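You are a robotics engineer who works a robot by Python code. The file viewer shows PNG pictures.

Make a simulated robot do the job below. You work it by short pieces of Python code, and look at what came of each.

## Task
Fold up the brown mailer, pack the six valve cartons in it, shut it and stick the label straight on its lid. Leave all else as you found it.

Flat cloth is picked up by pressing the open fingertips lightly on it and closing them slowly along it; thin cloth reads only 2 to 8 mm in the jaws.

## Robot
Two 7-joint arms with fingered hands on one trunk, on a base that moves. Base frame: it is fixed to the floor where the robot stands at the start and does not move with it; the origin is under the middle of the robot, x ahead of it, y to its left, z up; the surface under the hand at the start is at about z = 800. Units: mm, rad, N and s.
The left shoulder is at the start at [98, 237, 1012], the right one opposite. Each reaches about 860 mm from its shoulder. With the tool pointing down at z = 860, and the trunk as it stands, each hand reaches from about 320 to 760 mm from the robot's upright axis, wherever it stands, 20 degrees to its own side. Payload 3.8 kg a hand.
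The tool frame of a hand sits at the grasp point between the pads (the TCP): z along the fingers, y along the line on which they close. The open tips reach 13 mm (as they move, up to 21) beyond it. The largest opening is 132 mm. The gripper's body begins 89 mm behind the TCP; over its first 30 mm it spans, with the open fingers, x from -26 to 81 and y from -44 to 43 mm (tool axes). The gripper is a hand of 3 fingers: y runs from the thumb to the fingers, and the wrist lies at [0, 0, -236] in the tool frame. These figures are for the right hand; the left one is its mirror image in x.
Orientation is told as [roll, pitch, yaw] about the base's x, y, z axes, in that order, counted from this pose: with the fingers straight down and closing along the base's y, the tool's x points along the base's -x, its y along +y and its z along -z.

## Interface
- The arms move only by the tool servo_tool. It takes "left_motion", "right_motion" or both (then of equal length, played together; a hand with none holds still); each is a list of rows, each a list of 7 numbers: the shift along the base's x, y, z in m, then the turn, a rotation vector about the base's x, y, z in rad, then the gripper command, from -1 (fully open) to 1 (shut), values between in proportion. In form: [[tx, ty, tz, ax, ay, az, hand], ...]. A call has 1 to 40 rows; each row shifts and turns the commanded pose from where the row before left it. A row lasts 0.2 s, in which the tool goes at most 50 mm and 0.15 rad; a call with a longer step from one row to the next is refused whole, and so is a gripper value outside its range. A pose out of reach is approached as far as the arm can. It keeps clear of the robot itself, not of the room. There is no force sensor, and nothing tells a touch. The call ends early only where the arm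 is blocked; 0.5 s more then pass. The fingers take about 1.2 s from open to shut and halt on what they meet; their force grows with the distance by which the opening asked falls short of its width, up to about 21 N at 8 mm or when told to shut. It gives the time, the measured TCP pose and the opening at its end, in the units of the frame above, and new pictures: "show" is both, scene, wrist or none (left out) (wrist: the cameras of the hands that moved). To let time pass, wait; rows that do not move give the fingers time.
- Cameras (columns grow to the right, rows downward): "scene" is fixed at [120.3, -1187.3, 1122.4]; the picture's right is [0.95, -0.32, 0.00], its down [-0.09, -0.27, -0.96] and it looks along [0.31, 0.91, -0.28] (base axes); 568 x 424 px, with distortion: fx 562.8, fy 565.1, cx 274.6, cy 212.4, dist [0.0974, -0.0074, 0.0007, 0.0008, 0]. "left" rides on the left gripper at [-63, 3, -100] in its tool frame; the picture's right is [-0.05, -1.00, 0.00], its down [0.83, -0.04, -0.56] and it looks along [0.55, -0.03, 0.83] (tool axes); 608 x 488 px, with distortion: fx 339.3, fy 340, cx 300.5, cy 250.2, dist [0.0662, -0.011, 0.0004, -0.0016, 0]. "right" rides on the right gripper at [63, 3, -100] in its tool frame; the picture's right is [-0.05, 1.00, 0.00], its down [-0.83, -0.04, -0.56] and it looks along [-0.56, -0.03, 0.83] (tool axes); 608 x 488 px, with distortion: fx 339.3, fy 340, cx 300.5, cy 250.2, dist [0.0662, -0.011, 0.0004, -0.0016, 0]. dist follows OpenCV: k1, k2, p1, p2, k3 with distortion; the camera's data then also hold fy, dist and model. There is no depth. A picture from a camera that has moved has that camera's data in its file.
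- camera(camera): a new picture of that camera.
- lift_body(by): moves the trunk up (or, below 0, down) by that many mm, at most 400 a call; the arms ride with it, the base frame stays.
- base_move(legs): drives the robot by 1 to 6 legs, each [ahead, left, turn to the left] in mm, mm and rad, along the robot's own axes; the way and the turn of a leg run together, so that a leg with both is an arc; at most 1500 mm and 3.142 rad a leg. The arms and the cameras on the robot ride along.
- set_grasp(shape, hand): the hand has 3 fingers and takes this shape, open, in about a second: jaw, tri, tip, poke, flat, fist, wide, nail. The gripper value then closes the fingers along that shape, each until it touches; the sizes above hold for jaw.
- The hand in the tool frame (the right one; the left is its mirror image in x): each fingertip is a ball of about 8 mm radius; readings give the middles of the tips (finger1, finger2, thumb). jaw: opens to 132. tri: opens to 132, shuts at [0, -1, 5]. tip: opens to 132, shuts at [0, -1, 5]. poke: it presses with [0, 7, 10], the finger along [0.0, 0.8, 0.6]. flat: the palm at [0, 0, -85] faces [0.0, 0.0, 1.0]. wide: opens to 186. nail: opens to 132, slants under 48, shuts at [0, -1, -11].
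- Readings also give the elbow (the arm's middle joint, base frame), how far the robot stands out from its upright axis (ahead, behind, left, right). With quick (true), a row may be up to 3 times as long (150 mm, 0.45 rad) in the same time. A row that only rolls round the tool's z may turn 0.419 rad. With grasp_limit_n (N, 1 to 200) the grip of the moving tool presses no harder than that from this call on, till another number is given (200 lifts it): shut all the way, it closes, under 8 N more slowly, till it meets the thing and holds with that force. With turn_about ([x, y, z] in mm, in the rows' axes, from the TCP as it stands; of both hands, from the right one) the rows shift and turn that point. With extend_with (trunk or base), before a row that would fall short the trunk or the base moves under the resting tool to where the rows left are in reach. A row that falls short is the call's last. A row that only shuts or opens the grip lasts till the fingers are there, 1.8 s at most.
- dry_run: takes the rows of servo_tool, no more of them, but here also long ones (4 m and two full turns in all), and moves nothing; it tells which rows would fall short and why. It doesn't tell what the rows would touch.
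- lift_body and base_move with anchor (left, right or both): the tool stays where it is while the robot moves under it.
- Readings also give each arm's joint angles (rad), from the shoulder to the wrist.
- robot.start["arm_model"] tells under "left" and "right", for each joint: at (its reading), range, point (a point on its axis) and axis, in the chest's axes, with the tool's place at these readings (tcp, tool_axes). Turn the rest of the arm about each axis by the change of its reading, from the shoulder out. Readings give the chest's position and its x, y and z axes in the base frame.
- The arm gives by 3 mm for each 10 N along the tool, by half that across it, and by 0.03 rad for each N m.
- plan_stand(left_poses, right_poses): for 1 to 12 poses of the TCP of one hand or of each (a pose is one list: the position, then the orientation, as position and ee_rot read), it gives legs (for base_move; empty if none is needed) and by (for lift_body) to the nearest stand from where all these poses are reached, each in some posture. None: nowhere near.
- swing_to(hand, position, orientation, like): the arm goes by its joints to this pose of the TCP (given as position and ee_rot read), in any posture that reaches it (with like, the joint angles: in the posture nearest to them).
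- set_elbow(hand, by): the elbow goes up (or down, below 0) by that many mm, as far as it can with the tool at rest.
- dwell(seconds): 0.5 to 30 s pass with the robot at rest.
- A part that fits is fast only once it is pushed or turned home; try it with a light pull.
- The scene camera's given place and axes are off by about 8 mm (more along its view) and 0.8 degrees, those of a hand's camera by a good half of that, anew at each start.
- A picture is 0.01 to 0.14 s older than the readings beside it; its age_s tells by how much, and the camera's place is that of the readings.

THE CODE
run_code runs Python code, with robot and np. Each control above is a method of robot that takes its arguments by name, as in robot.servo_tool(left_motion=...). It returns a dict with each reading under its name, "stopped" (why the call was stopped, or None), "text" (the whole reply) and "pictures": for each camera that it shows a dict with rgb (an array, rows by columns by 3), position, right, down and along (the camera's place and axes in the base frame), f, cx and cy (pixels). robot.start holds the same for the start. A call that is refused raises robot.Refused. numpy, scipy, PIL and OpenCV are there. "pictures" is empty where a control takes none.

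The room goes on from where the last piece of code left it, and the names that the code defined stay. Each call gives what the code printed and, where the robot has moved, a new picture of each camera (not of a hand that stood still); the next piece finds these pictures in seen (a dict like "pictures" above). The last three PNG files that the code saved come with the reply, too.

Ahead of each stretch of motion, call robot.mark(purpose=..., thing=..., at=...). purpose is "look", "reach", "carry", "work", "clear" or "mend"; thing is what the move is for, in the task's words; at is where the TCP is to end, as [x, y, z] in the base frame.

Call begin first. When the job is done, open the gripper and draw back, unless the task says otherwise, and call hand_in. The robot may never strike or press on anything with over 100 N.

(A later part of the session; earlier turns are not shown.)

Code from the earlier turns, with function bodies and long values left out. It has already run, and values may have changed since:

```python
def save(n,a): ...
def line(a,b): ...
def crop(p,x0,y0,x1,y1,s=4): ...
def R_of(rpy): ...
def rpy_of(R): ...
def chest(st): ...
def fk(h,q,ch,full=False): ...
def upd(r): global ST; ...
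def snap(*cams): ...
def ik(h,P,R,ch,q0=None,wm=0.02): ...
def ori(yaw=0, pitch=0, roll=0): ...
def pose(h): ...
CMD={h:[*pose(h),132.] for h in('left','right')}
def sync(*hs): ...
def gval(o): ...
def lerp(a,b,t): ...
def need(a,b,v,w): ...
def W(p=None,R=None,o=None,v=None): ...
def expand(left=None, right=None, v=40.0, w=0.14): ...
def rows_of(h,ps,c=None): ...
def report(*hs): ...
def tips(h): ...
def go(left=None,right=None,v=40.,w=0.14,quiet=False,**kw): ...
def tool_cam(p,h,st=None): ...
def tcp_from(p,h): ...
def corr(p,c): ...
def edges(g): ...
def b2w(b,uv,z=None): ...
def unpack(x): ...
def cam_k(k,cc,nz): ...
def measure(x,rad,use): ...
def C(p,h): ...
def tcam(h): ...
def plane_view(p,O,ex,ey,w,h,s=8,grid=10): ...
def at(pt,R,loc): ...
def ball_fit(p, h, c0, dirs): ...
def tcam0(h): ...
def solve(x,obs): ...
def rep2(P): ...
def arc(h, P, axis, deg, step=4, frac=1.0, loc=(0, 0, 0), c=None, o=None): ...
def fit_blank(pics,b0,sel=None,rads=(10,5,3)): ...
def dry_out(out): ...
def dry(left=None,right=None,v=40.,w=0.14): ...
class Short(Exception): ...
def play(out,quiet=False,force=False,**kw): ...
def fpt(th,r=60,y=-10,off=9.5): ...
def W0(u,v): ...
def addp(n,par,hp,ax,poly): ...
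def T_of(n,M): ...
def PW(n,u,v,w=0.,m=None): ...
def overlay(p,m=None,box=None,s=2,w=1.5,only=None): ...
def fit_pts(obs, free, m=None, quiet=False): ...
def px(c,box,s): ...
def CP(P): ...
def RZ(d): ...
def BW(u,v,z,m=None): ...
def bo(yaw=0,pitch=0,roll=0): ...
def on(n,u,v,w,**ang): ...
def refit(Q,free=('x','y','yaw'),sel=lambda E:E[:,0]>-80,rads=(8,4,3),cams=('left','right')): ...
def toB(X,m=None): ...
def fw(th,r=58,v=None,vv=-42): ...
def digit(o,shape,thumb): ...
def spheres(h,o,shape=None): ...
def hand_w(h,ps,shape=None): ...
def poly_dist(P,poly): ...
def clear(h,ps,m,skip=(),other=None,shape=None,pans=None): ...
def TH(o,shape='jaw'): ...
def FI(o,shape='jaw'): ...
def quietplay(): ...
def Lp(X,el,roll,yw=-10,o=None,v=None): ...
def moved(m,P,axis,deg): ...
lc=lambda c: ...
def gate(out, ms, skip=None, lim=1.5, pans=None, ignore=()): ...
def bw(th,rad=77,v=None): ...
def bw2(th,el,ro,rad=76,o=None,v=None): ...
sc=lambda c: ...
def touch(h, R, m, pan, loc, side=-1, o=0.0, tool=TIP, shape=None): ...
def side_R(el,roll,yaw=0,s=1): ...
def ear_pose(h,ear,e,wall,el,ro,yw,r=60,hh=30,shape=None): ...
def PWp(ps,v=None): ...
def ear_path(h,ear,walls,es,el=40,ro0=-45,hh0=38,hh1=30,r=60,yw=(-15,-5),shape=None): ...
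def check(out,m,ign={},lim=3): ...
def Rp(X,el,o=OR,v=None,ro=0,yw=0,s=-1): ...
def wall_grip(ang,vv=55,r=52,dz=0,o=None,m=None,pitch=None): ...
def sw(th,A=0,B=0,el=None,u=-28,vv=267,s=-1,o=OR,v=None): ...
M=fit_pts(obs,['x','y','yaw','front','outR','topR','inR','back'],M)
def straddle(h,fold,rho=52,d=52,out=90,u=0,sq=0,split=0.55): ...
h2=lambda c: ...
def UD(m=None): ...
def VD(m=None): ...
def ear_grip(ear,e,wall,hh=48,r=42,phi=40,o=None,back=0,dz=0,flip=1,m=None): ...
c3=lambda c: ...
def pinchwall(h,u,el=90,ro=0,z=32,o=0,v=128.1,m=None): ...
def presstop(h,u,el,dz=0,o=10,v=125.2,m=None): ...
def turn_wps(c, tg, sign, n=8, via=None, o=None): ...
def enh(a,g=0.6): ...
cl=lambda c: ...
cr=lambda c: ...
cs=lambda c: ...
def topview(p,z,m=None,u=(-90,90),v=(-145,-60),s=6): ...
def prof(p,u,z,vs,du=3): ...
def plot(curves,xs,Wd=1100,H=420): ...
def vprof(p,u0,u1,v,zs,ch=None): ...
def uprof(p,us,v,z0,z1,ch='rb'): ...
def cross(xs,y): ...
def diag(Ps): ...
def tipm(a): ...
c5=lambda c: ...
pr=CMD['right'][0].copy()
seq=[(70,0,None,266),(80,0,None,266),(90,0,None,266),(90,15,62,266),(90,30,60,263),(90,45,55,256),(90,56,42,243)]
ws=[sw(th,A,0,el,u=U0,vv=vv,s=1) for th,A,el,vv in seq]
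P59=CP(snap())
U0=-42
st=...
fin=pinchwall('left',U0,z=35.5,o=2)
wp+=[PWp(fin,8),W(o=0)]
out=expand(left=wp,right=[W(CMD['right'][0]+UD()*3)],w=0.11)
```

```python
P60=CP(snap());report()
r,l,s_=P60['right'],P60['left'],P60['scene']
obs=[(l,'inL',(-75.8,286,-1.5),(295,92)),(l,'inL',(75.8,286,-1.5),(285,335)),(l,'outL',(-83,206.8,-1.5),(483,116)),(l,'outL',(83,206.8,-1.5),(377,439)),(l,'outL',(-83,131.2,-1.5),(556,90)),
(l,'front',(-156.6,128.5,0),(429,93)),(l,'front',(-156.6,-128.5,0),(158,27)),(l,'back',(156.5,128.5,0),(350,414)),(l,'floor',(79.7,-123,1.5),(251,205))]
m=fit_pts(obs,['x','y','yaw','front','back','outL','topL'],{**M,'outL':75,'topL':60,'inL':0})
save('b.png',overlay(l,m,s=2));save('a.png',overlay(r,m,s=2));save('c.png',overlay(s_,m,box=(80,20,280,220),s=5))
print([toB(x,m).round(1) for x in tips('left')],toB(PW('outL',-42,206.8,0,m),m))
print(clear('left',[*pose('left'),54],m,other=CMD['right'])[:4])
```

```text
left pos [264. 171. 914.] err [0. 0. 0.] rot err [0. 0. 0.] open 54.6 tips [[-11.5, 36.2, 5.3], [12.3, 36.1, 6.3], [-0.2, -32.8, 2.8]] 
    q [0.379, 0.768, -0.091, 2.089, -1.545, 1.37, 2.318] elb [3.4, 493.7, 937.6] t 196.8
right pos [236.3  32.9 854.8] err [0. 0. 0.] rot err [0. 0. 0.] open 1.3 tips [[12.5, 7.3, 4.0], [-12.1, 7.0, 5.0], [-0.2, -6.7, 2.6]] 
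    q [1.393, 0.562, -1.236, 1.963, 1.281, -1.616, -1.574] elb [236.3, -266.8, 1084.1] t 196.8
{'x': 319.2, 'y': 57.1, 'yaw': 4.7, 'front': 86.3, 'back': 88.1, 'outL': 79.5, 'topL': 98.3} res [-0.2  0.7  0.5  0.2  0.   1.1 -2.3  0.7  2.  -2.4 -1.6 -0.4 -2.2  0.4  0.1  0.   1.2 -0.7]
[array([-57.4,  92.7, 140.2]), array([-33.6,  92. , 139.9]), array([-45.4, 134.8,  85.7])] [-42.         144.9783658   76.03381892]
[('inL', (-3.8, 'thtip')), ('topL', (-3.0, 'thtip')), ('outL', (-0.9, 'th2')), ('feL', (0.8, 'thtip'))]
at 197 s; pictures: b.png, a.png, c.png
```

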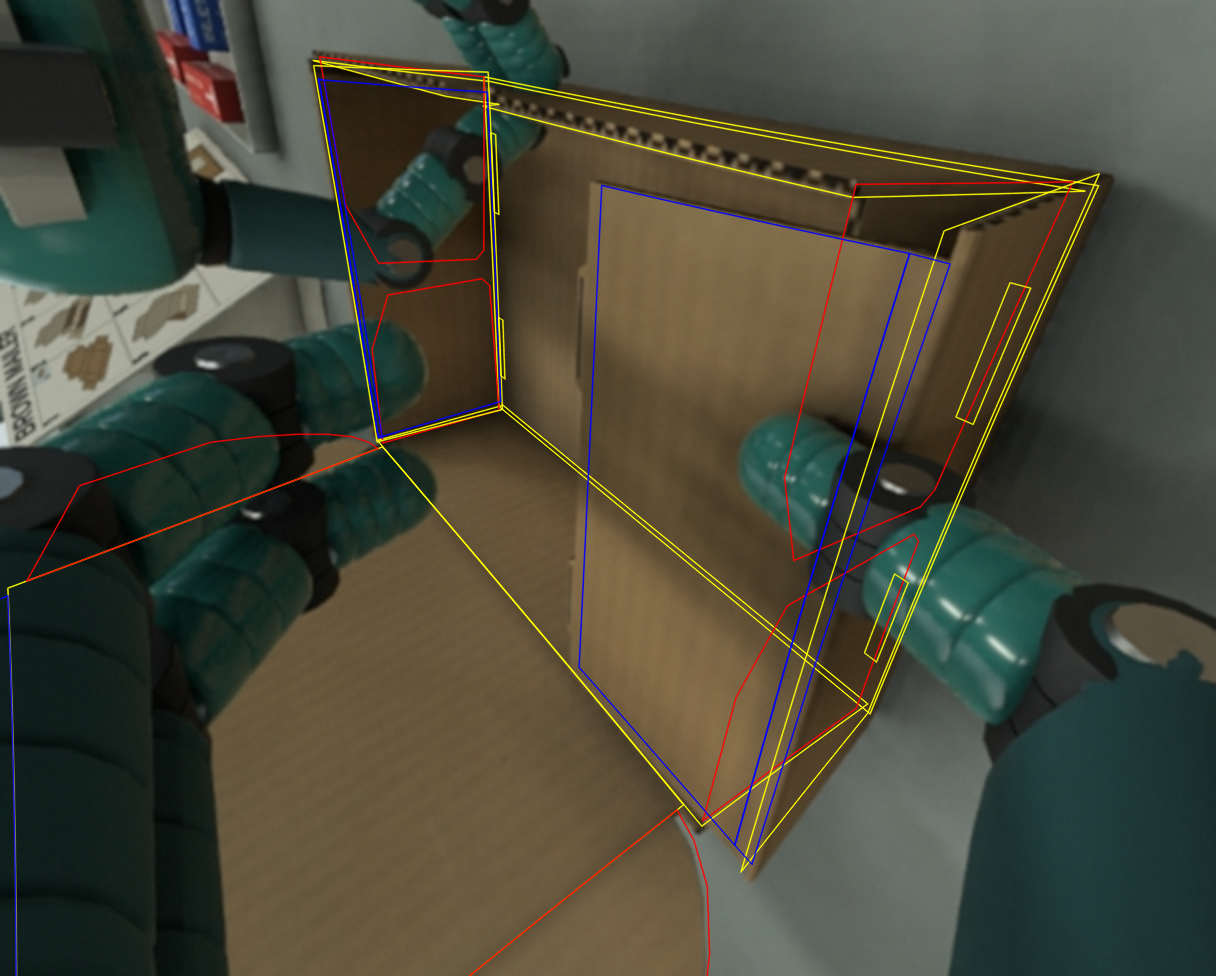

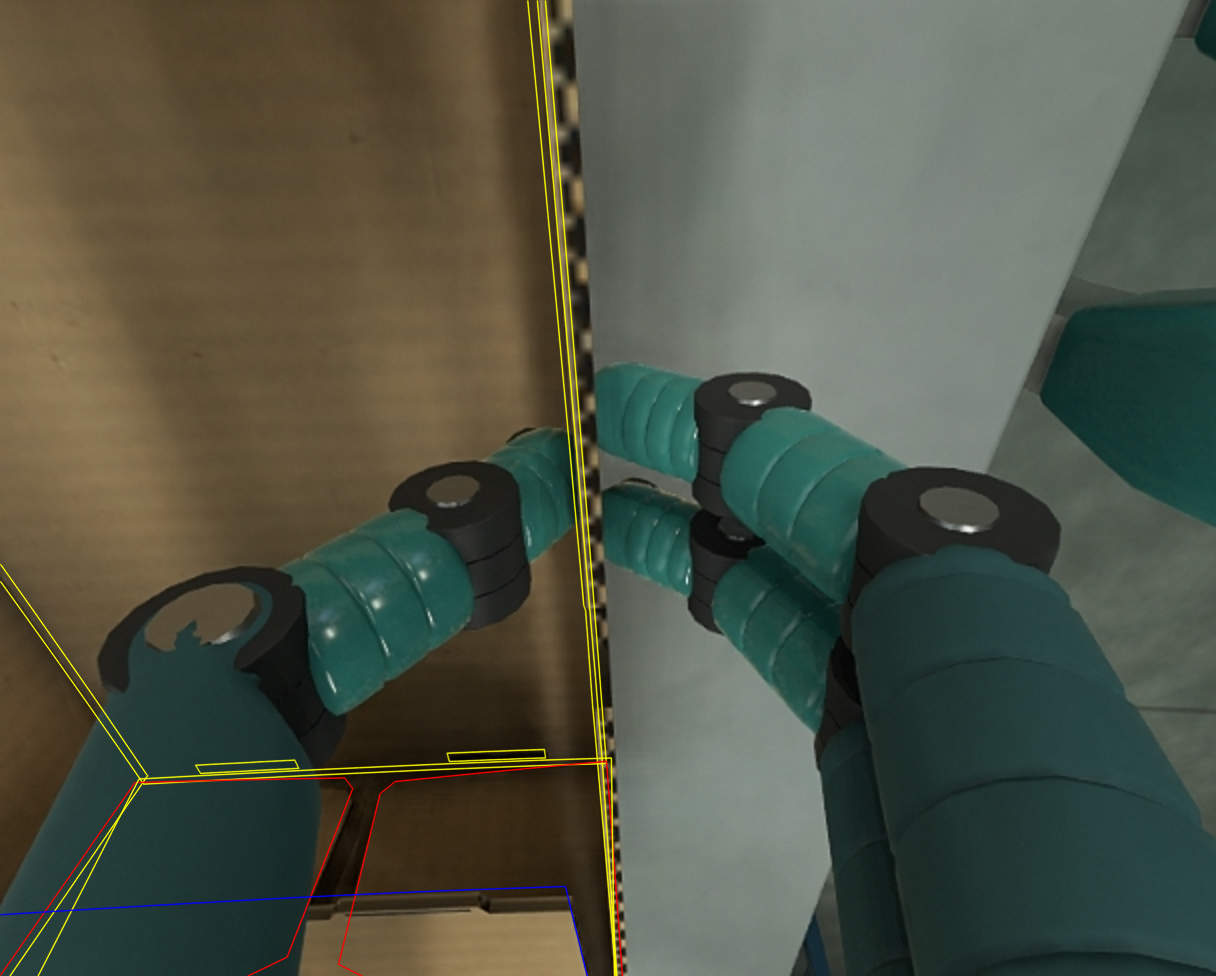

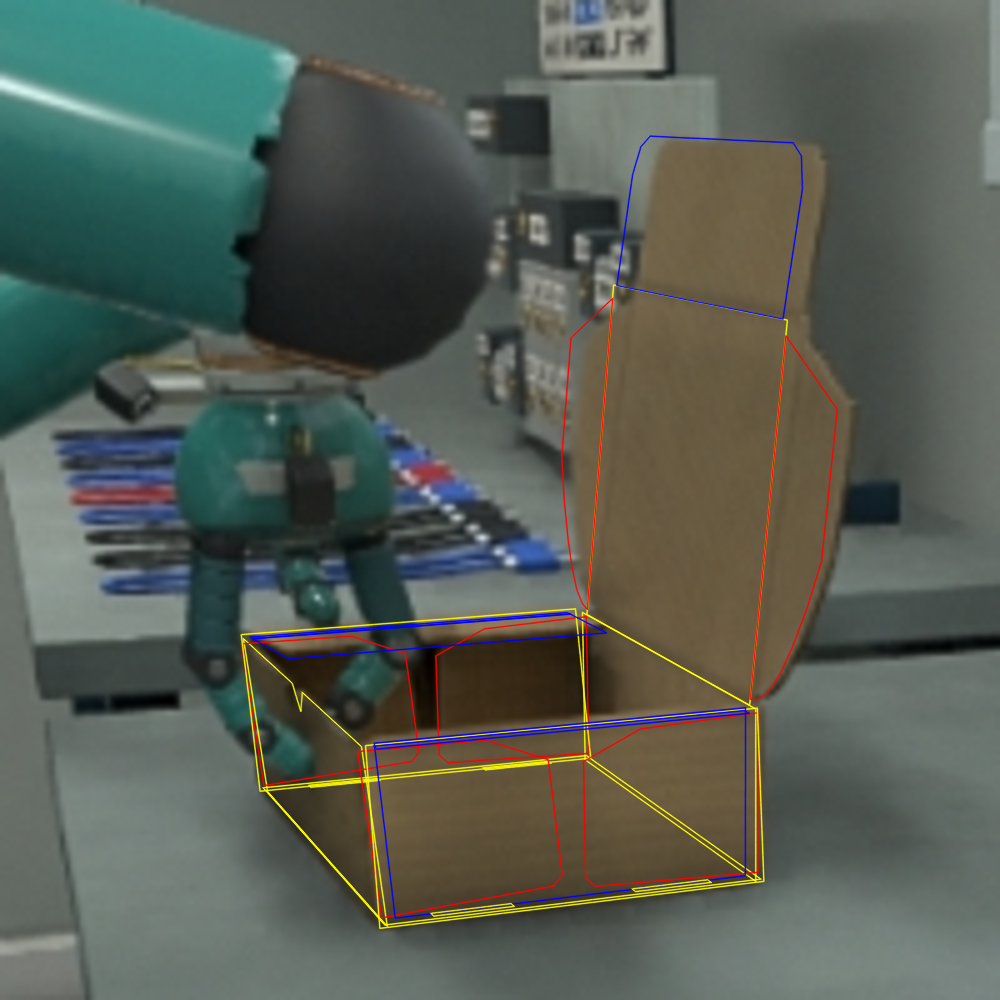

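```python
M.update({k:m[k] for k in('x','y','yaw','front')});M['back']=86.5
def two(th,fi,u=-42,s=1,v=None):
    a,f=BW(u,s*th[0],800+th[1]),BW(u,s*fi[0],800+fi[1]);dv=np.array([th[0]-fi[0],fi[1]-th[1]]);o=max(np.hypot(*dv)-17.3,0);el=90-np.degrees(np.arctan2(dv[1],dv[0]))
    R=side_R(el,0,0,s);return W(at((a+f)/2,R,(TH(o)+FI(o))/2),R,o,v)
wp=[two((134,88),(95,106)),two((132,97),(91,103)),two((160,90),(85,100)),two((153,52),(81,89))]
out=expand(left=wp,right=[W(CMD['right'][0]+[0,0,-6]+UD()*2)],v=20,w=0.14)
check({'left':out['left']},M,ign={'left':('inL','topL','outL','feL','beL')},lim=8)
robot.mark(purpose='mend',thing='left inner wall of the mailer',at=wp[-1][0].round().tolist())
play(out)
M.update(outL=90,topL=87,inL=0)
P61=CP(snap())
save('b.png',overlay(P61['left'],s=2));print([toB(x).round(1) for x in tips('left')])
```

```text
clearance [(24.4, 'left', 11, 'front', 'f1tip'), (25.7, 'left', 10, 'front', 'f1tip'), (27.4, 'left', 9, 'front', 'f1tip')]
left pos [269.6 171.4 867.3] err [ 2.1 -0.6 -7.4] rot err [-1.5 -0.4  0.2] open 66.8 tips [[-11.8, 43.0, 5.1], [12.0, 41.0, 4.6], [-1.0, -43.3, 3.9]] 
    q [0.644, 0.888, -0.45, 2.126, -1.826, 1.478, 2.634] elb [67.5, 504.1, 988.6] t 199.7
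right pos [237.8  32.1 854.6] err [-0.5 -1.   5.8] rot err [0. 0. 0.] open 1.9 tips [[12.5, 7.3, 4.0], [-12.1, 7.0, 5.0], [0.6, -6.3, 2.5]] 
    q [1.388, 0.559, -1.239, 1.955, 1.278, -1.611, -1.583] elb [231.9, -264.8, 1084.5] t 199.7
[array([-51.7,  77.8,  83.4]), array([-27.9,  79.9,  83. ]), array([-40.9, 154.1,  43.1])]
at 200 s; pictures: scene, left, b.png
```

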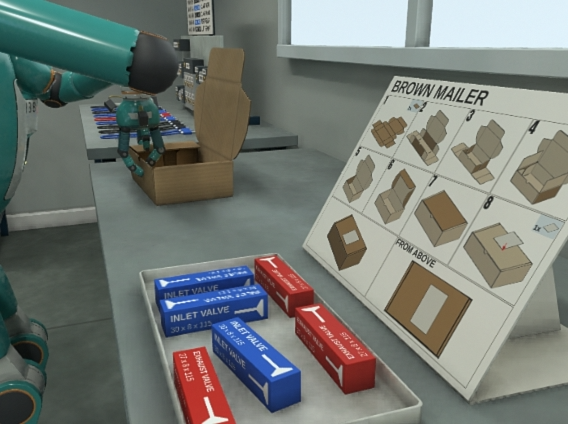

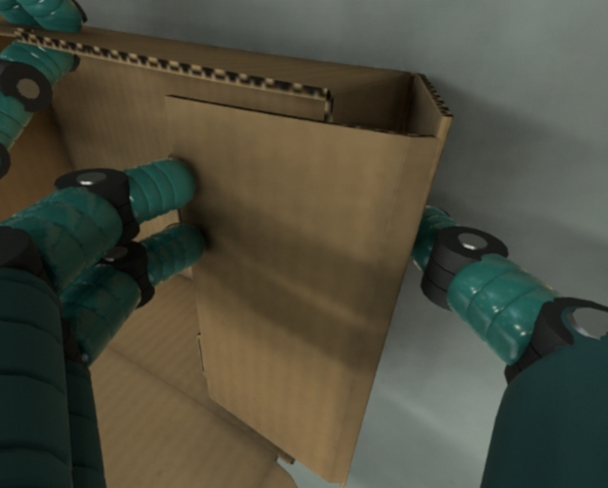

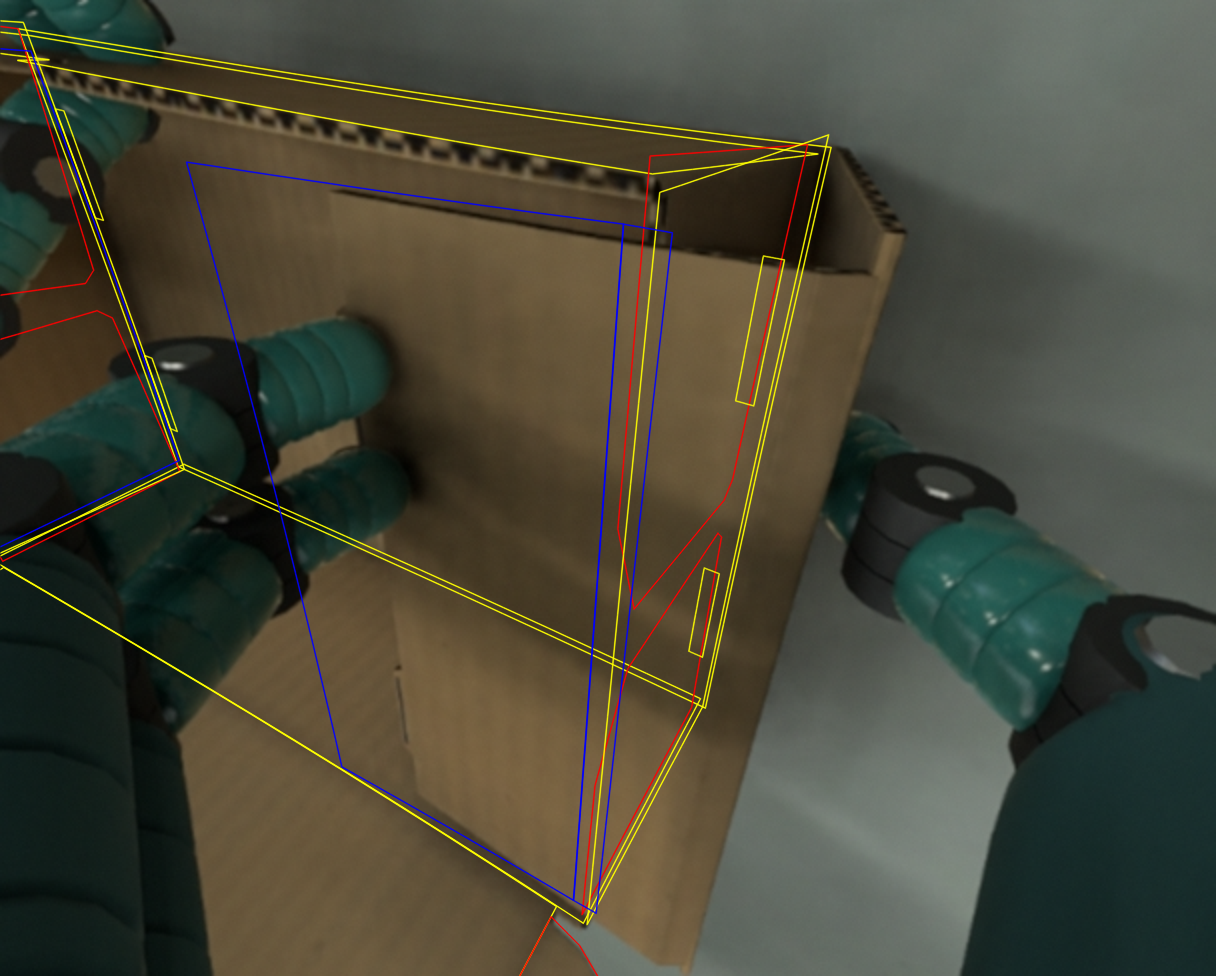

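```python
sync('left');CMD['left'][0]=CMD['left'][0]+[1,-0.5,0.5]
wp=[two((147,41),(76,91),v=10),two((141,37),(73,88),v=10)]
for f in (105,120,135,150):
    ps,m_,el=straddle('left',f,rho=51,d=44,u=U0,out=90.5,split=np.interp(f,[60,150],[0.9,0.55]),sq=2);wp.append(PWp(ps,14))
out=expand(left=wp,w=0.11)
check(out,M,ign={'left':('inL','topL','outL','feL','beL')},lim=8)
robot.mark(purpose='work',thing='left inner wall of the mailer',at=wp[-1][0].round().tolist())
play(out);report('right')
M.update(m_)
P62=CP(snap())
save('b.png',overlay(P62['left'],s=2));save('a.png',overlay(P62['right'],s=2))
```

```text
clearance [(19.7, 'left', 9, 'front', 'f1tip'), (20.0, 'left', 8, 'front', 'f1tip'), (20.4, 'left', 7, 'front', 'f1tip')]
STOPPED stopped in row 9 (left hand): the arm was blocked; the commanded pose is now the measured one
NOTE ['stopped in row 9 (left hand): the arm was blocked; the commanded pose is now the measured one']
left pos [271.4 164.4 863. ] err [ 3.7 -4.7 22.6] rot err [-15.4  -1.8  -0.5] open 63.7 tips [[-12.7, 40.1, 4.6], [12.0, 39.0, 4.9], [0.3, -41.2, 4.0]] 
    q [0.752, 0.852, -0.543, 2.133, -1.902, 1.587, 2.731] elb [101.3, 483.8, 992.1] t 202.5
Traceback (most recent call last):
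  File "code122", line 8, in <module>
    play(out);report('right')
    ~~~~^^^^^
Short: ended early
at 202 s; pictures: scene, left
```

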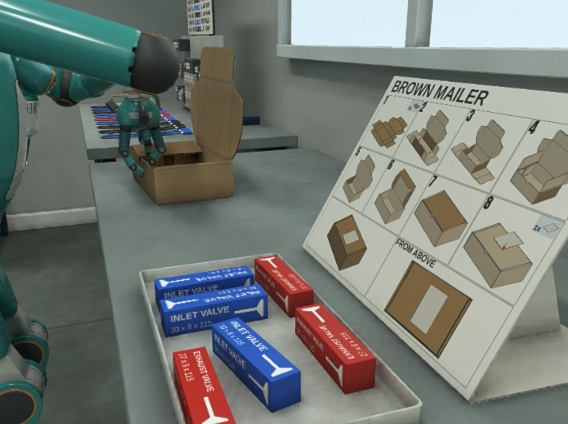

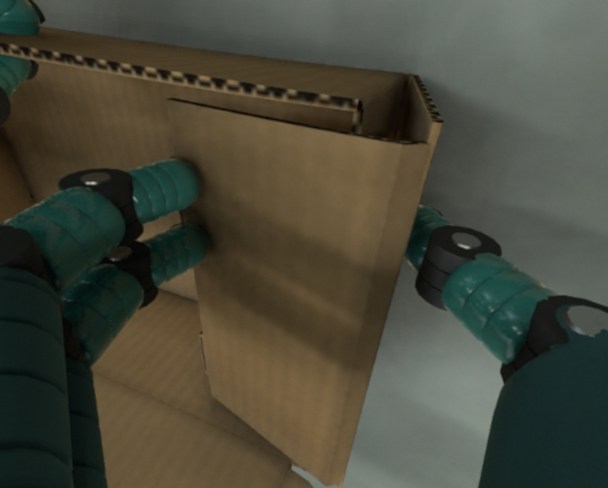

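```python
P62=CP(snap());report();sync('right')
r,l,s_=P62['right'],P62['left'],P62['scene']
save('a.png',enh(crop(l,150,60,460,190,4)));save('b.png',crop(r,0,0,608,488,2));save('c.png',crop(s_,110,110,260,210,8))
print([toB(x).round(1) for x in tips('left')])
```

```text
left pos [271.4 164.4 863. ] err [0. 0. 0.] rot err [0. 0. 0.] open 63.7 tips [[-12.7, 40.1, 4.6], [12.0, 39.0, 4.9], [0.3, -41.2, 4.0]] 
    q [0.752, 0.852, -0.543, 2.133, -1.902, 1.587, 2.731] elb [101.3, 483.8, 992.1] t 202.5
right pos [238.3  32.8 854.6] err [ 0.  -0.3  5.8] rot err [-0.2 -0.1 -0. ] open 1.9 tips [[12.5, 7.3, 4.0], [-12.1, 7.0, 5.0], [-0.4, -6.9, 2.8]] 
    q [1.395, 0.56, -1.236, 1.958, 1.281, -1.616, -1.578] elb [232.9, -263.6, 1084.6] t 202.5
[array([-51.8,  72. ,  73.2]), array([-27.1,  72.7,  72.8]), array([-38. , 147.8,  44.3])]
at 202 s; pictures: a.png, b.png, c.png
```

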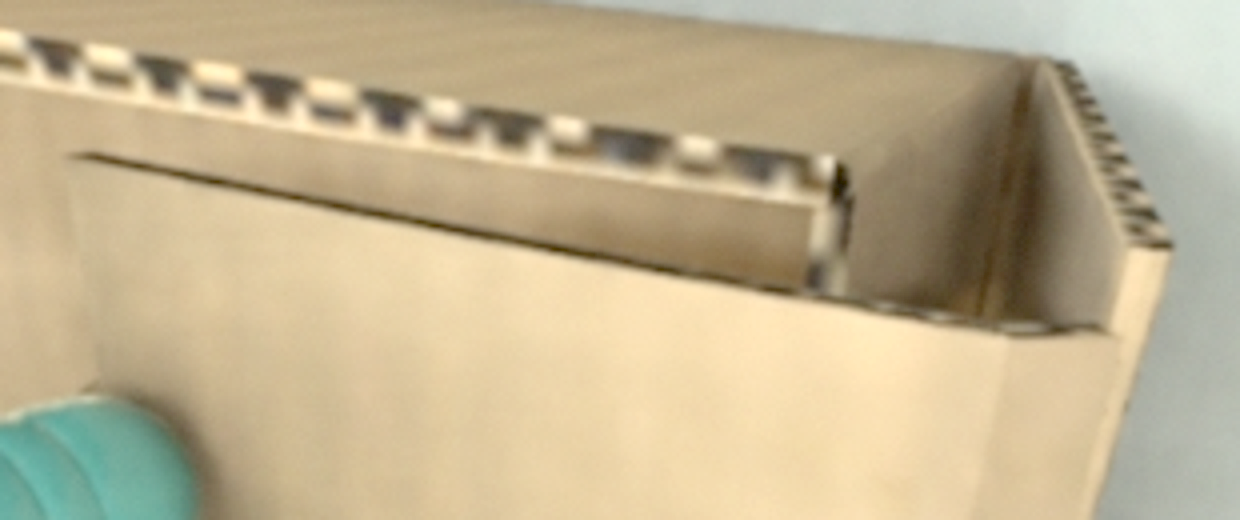

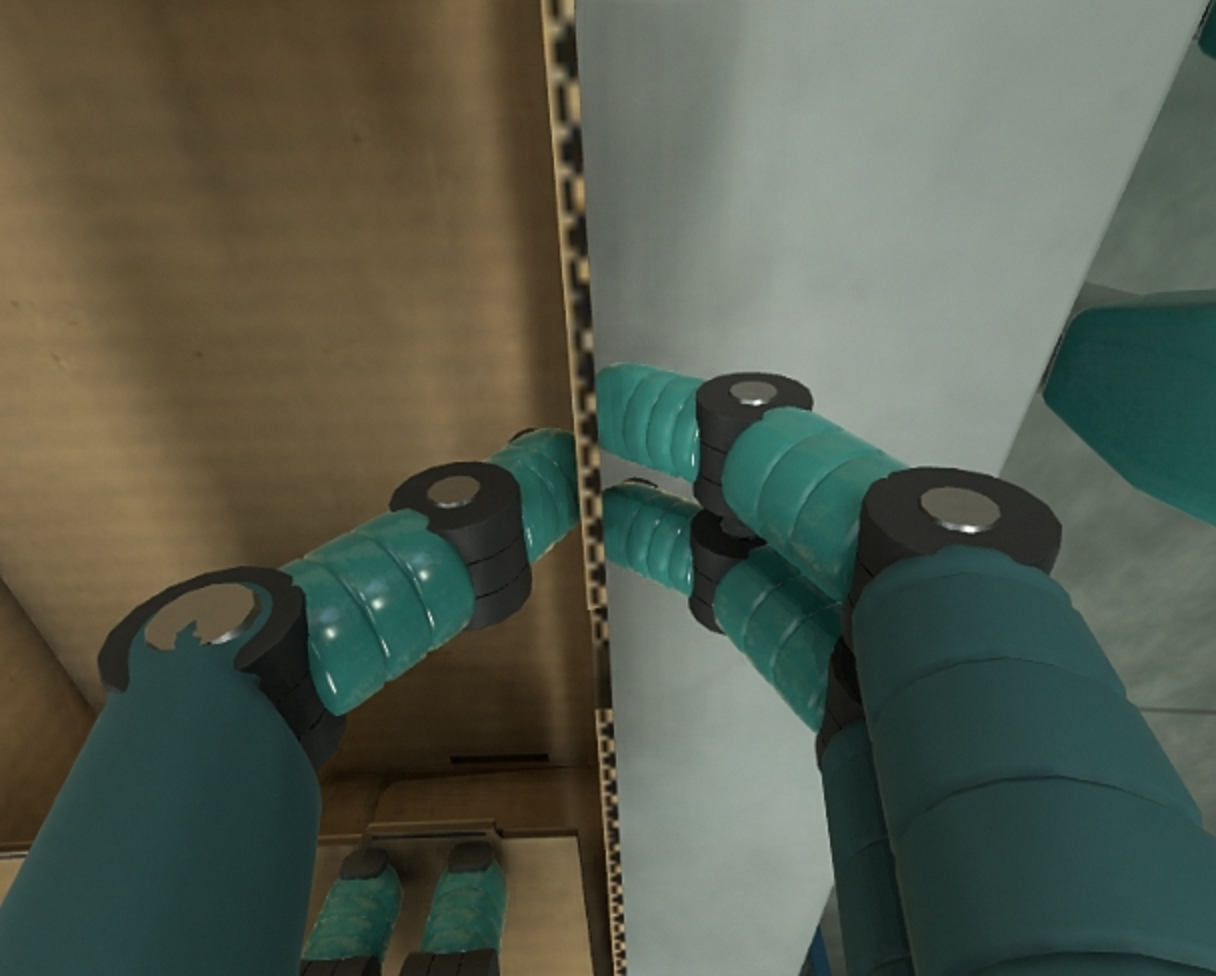

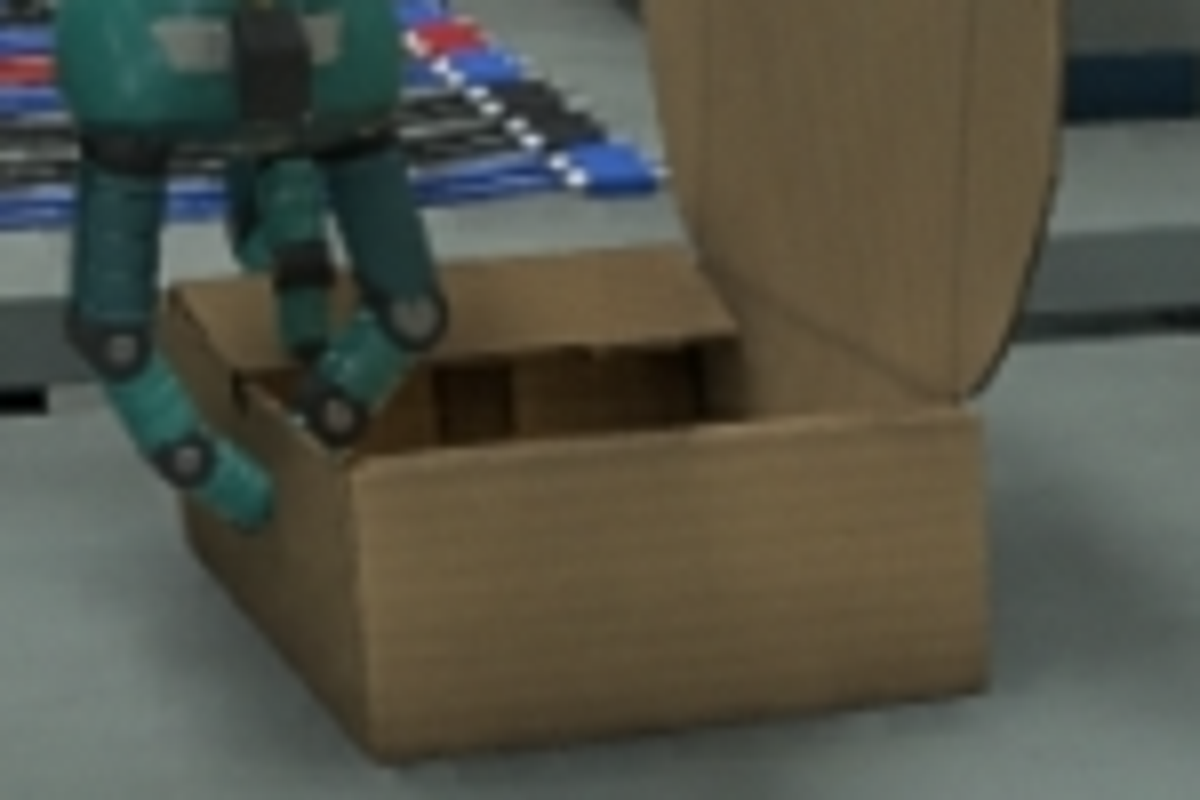

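```python
obs=[(l,'inL',(-75.8,286,-1.5),(168,99)),(l,'inL',(75.8,286,-1.5),(210,396)),(l,'outL',(-83,206.8,-1.5),(442,122)),(l,'outL',(83,206.8,-1.5),(343,487)),(l,'outL',(-83,131.2,-1.5),(417,75)),(l,'inL',(-78.8,213,-1.5),(401,143)),
(l,'front',(-156.6,128.5,0),(358,104)),(l,'back',(156.5,128.5,0),(293,465)),
(r,'floor',(-43.2,124.5,1.5),h2((499,759))),(r,'inL',(-75.8,286,-1.5),h2((578,838))),(r,'front',(-156.6,-100,0),(-156.6,100,0),h2((560,10))),(r,'floor',(79.7,-100,1.5),(79.7,100,1.5),h2((40,635))),
(s_,'outR',(-83,-131.2,-1.5),cs2((375,763)) if (cs2:=lambda c:px(c,(110,110),8)) else 0),(s_,'outR',(83,-131.2,-1.5),cs2((987,690))),(s_,'inL',(75.8,286,-1.5),cs2((738,332))),(s_,'wingR',(227,-185.7,0),(286.5,-185.7,0),cs2((1066,40)))]
m=fit_pts(obs,['x','y','yaw','front','back','outL','topL','inL'],{**M,'outL':78,'topL':80,'inL':30,'lid':-4})
save('a.png',enh(crop(r,130,340,330,450,6),0.45))
save('b.png',np.vstack([enh(crop(s_,135,140,215,175,14),0.5),enh(overlay(s_,m,box=(135,140,215,175),s=14),0.5)]))
save('c.png',overlay(l,m,s=2))
```

```text
{'x': 320.2, 'y': 55.4, 'yaw': 4.2, 'front': 87.6, 'back': 90.9, 'outL': 79.9, 'topL': 56.7, 'inL': 56.6} res [-2.3 -0.6  1.1  0.4  0.9 -0.2 -2.5  0.2 -1.4 -2.9  0.7  3.1 -0.2  0.1 12.3  5.   0.1 -4.3 -1.1 -5.4  0.2  3.6 -0.6  0.7  0.1  0.6 -0.2  0.   2.2]
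at 202 s; pictures: a.png, b.png, c.png
```

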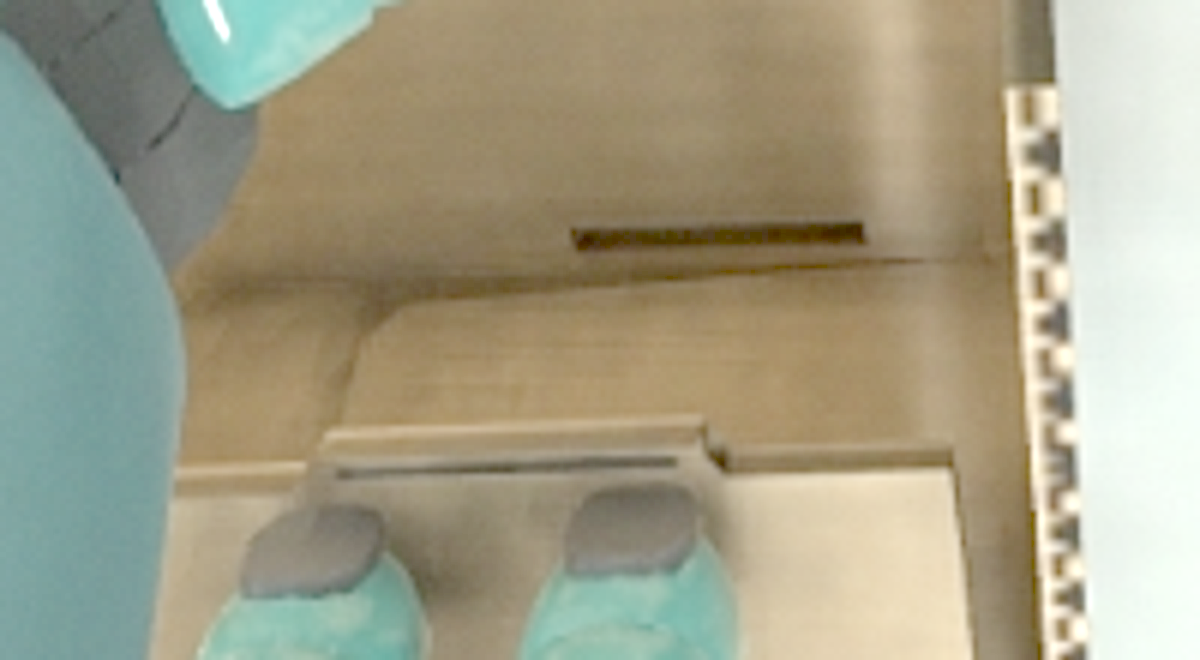

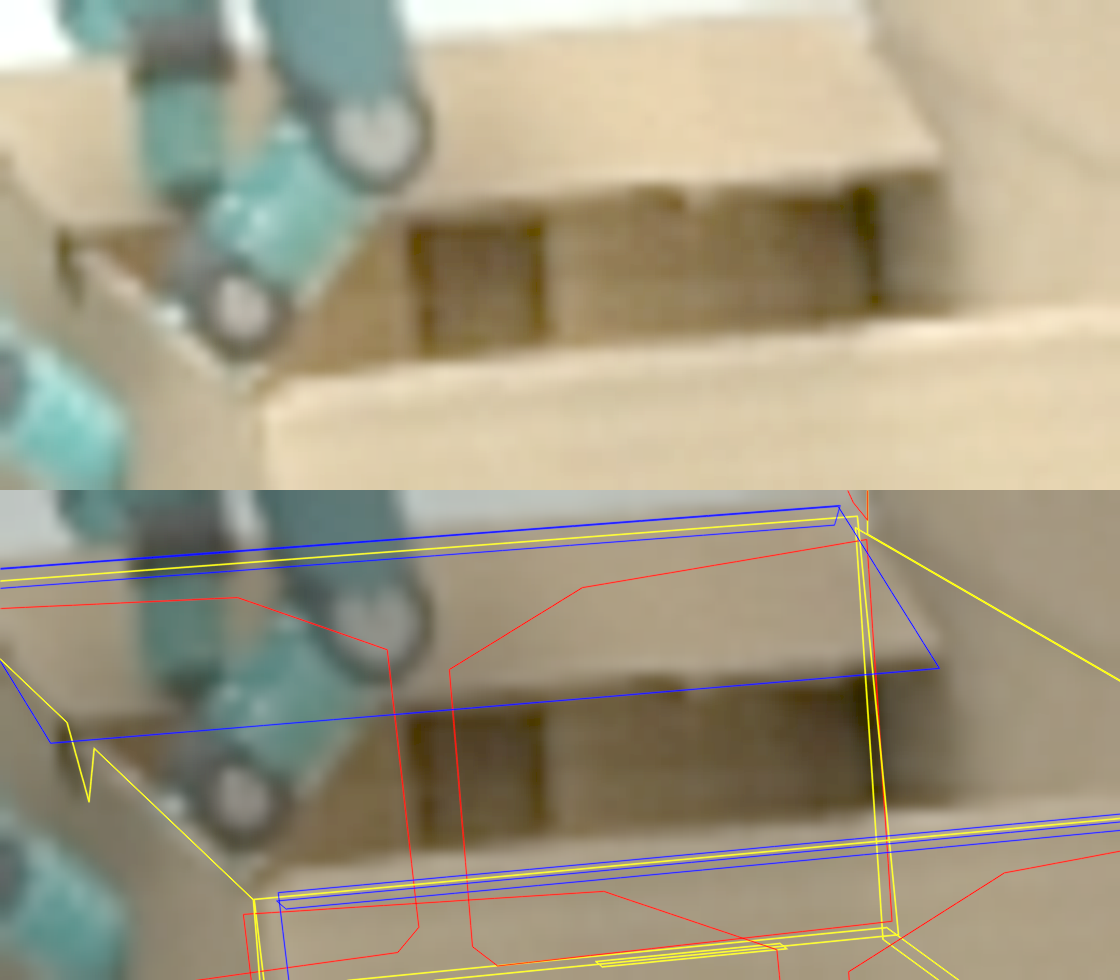

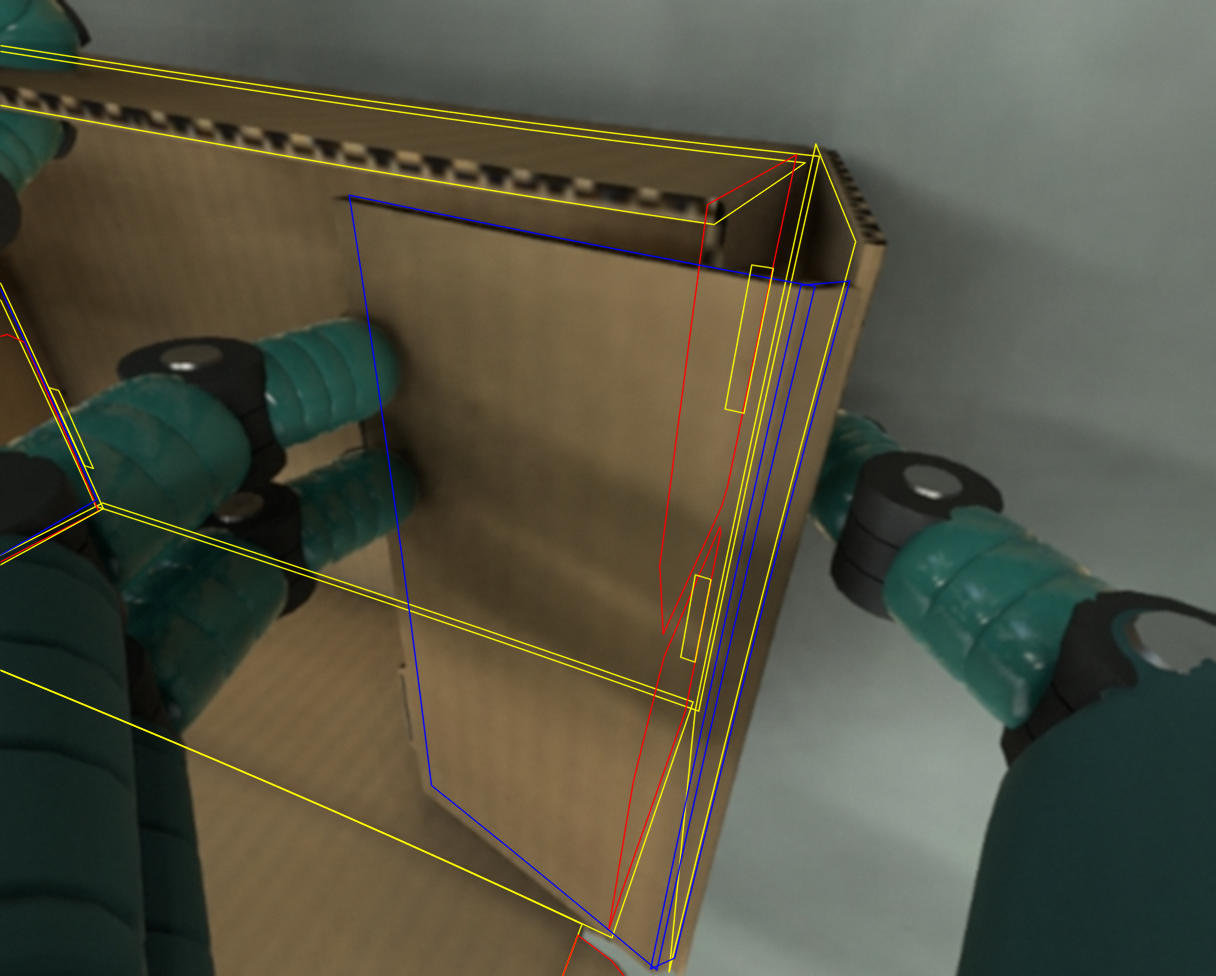

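```python
M.update({k:m[k] for k in('x','y','yaw','front')});M['back']=87
sync('left');CMD['left'][2]=64.
print([toB(x).round(1) for x in tips('left')])
wp=[two((150,46),(76,96),u=-41,v=12),two((140,37),(80,107),u=-41,v=10)]
out=expand(left=wp,right=[W(CMD['right'][0]+[0,0,-3])],w=0.11)
check({'left':out['left']},M,ign={'left':('inL','topL','outL','feL','beL')},lim=8)
robot.mark(purpose='mend',thing='left side wall of the mailer',at=wp[-1][0].round().tolist())
play(out)
M.update(outL=90,topL=36,inL=35)
P63=CP(snap());print([toB(x).round(1) for x in tips('left')])
save('b.png',overlay(P63['left'],s=2));save('a.png',enh(overlay(P63['right'],box=(130,340,330,488),s=5),0.5))
save('c.png',np.vstack([enh(crop(P63['scene'],135,130,215,170,12),0.5),enh(overlay(P63['scene'],box=(135,130,215,170),s=12),0.5)]))
```

```text
[array([-53.3,  73.3,  73.2]), array([-28.6,  74.2,  72.8]), array([-40.1, 149.2,  44.3])]
clearance [(22.0, 'left', 0, 'front', 'f1tip'), (23.6, 'left', 1, 'front', 'f1tip'), (26.7, 'left', 2, 'front', 'f1tip')]
left pos [271.6 166.9 875.3] err [0.7 1.6 0.1] rot err [1.4 0.1 0.1] open 75.5 tips [[-12.1, 45.6, 5.3], [11.7, 45.1, 5.1], [0.2, -48.6, 3.4]] 
    q [0.44, 0.855, -0.276, 2.047, -1.609, 1.278, 2.337] elb [21.1, 504.2, 959.5] t 204.2
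right pos [241.2  32.2 855.1] err [ 2.9 -0.6  3.5] rot err [ 0.1 -0.1 -0.2] open 1.9 tips [[12.5, 7.3, 4.0], [-12.1, 7.0, 5.0], [-0.4, -6.9, 2.8]] 
    q [1.389, 0.56, -1.239, 1.953, 1.278, -1.613, -1.583] elb [235.1, -265.1, 1085.5] t 204.2
[array([-52.2,  80.3, 105.6]), array([-28.4,  80.8, 105.4]), array([-40.1, 144.8,  36.9])]
at 204 s; pictures: scene, left, b.png, a.png, c.png
```

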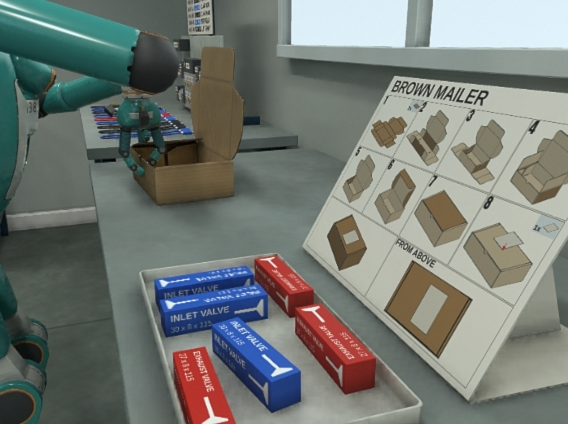

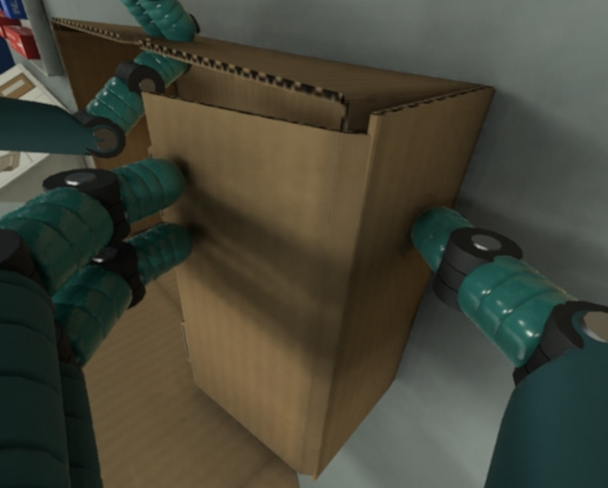

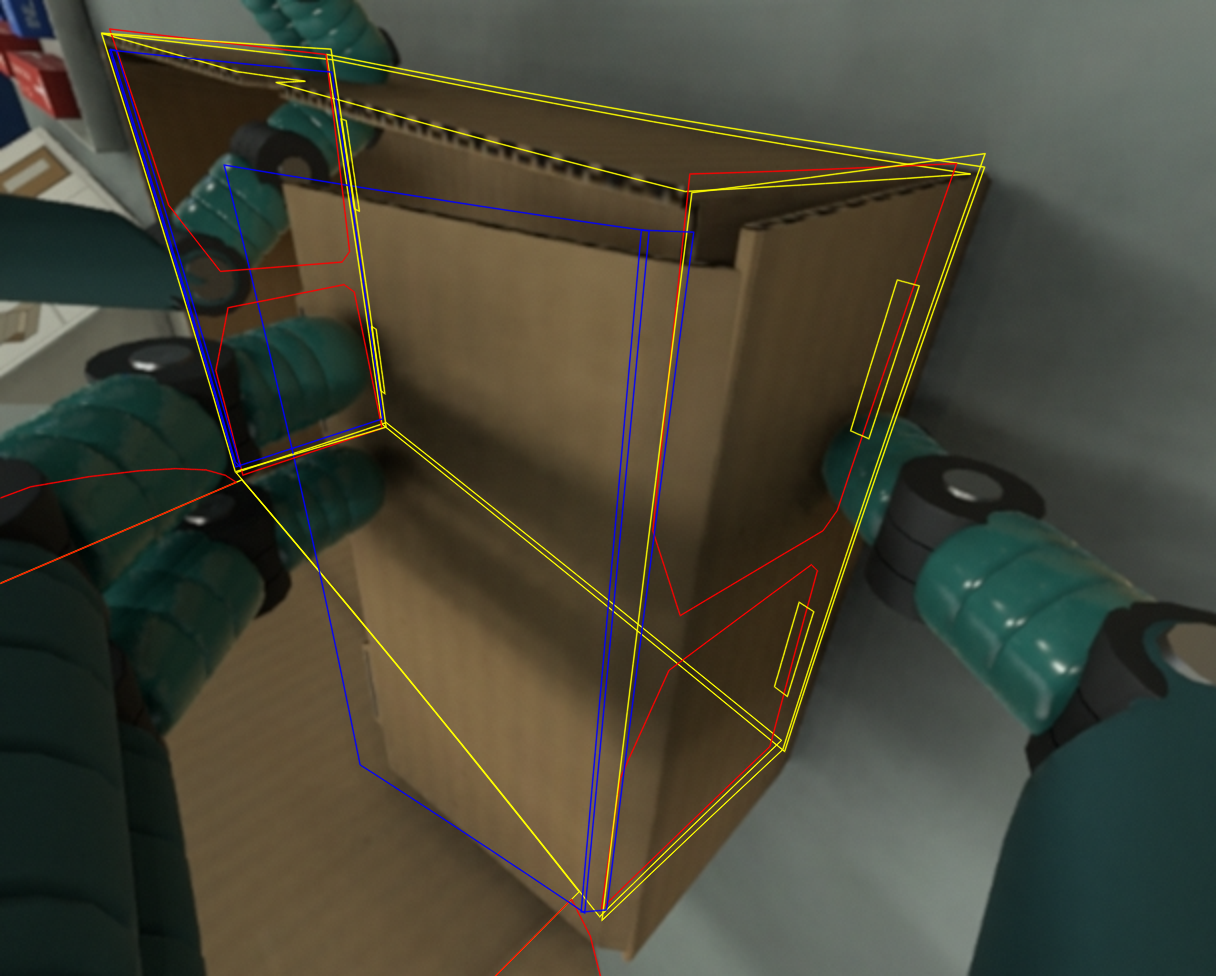

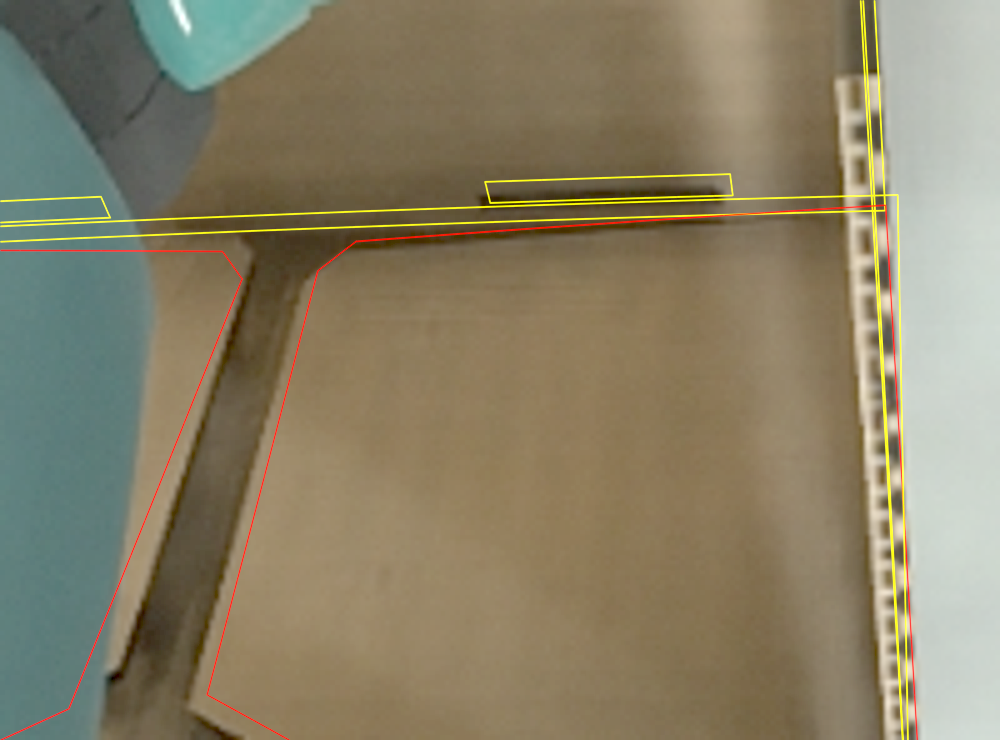

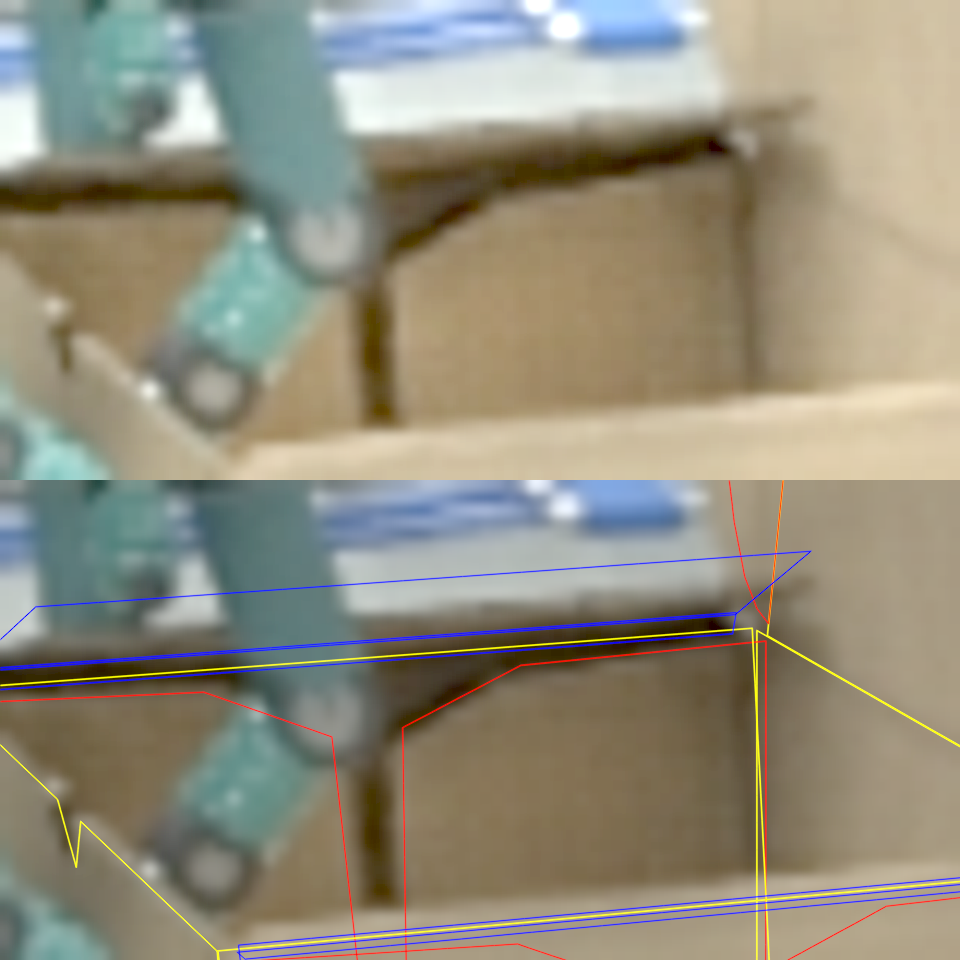

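```python
r,l,s_=P63['right'],P63['left'],P63['scene']
obs=[(l,'inL',(-75.8,286,-1.5),h2((284,183))),(l,'inL',(75.8,286,-1.5),h2((388,772))),(l,'outL',(-83,206.8,-1.5),h2((748,230))),(l,'outL',(83,206.8,-1.5),h2((633,958))),(l,'outL',(-83,131.2,-1.5),h2((989,178))),(l,'outL',(83,131.2,-1.5),h2((788,760))),
(l,'front',(-156.6,128.5,0),h2((690,196))),(l,'front',(-156.6,-128.5,0),h2((108,38))),
(r,'floor',(-43.2,124.5,1.5),px((603,198),(130,340),5)),(r,'beL',(138.5,205.2,0),px((112,676),(130,340),5)),(r,'beL',(88.7,205.2,0),px((252,255),(130,340),5)),(r,'feL',(-138.5,205.2,0),px((192,706),(130,340),5))]
m=fit_pts(obs,['x','y','yaw','front','outL','topL','beL','feL'],{**M,'outL':83,'topL':42,'inL':42,'back':91})
M.update({k:m[k] for k in('x','y','yaw','front','beL','feL')});M['back']=91
print([toB(x).round(1) for x in tips('left')],[toB(CMD['left'][0]+CMD['left'][1]@f(CMD['left'][2])).round(1) for f in(TH,FI)])
Rr,t=T_of('inL',m);print('rho',[((x-t)@Rr).round(1)-[0,213,0] for x in tips('left')[:2]])
```

```text
{'x': 323.1, 'y': 56.0, 'yaw': 4.5, 'front': 87.2, 'outL': 85.7, 'topL': 40.7, 'beL': 88.4, 'feL': 90.2} res [-1.2  1.9  1.2 -2.   1.1  0.5 -2.5 -0.4  4.1 -3.4  1.5  1.1 -2.5 -0.3 -2.1  0.5 -2.2 -1.7  0.3 -1.1 -0.8  1.3 -0.4  0.2]
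[array([-54.8,  80.1, 105.6]), array([-31. ,  80.6, 105.4]), array([-42.4, 144.5,  36.9])] [array([-43.4, 140.2,  37.3]), array([-43.6,  79.4, 106.7])]
rho [array([-54.8,  56.6, -12.5]), array([-31. ,  56.2, -12.3])]
at 204 s; pictures: none, as the robot has not moved
```

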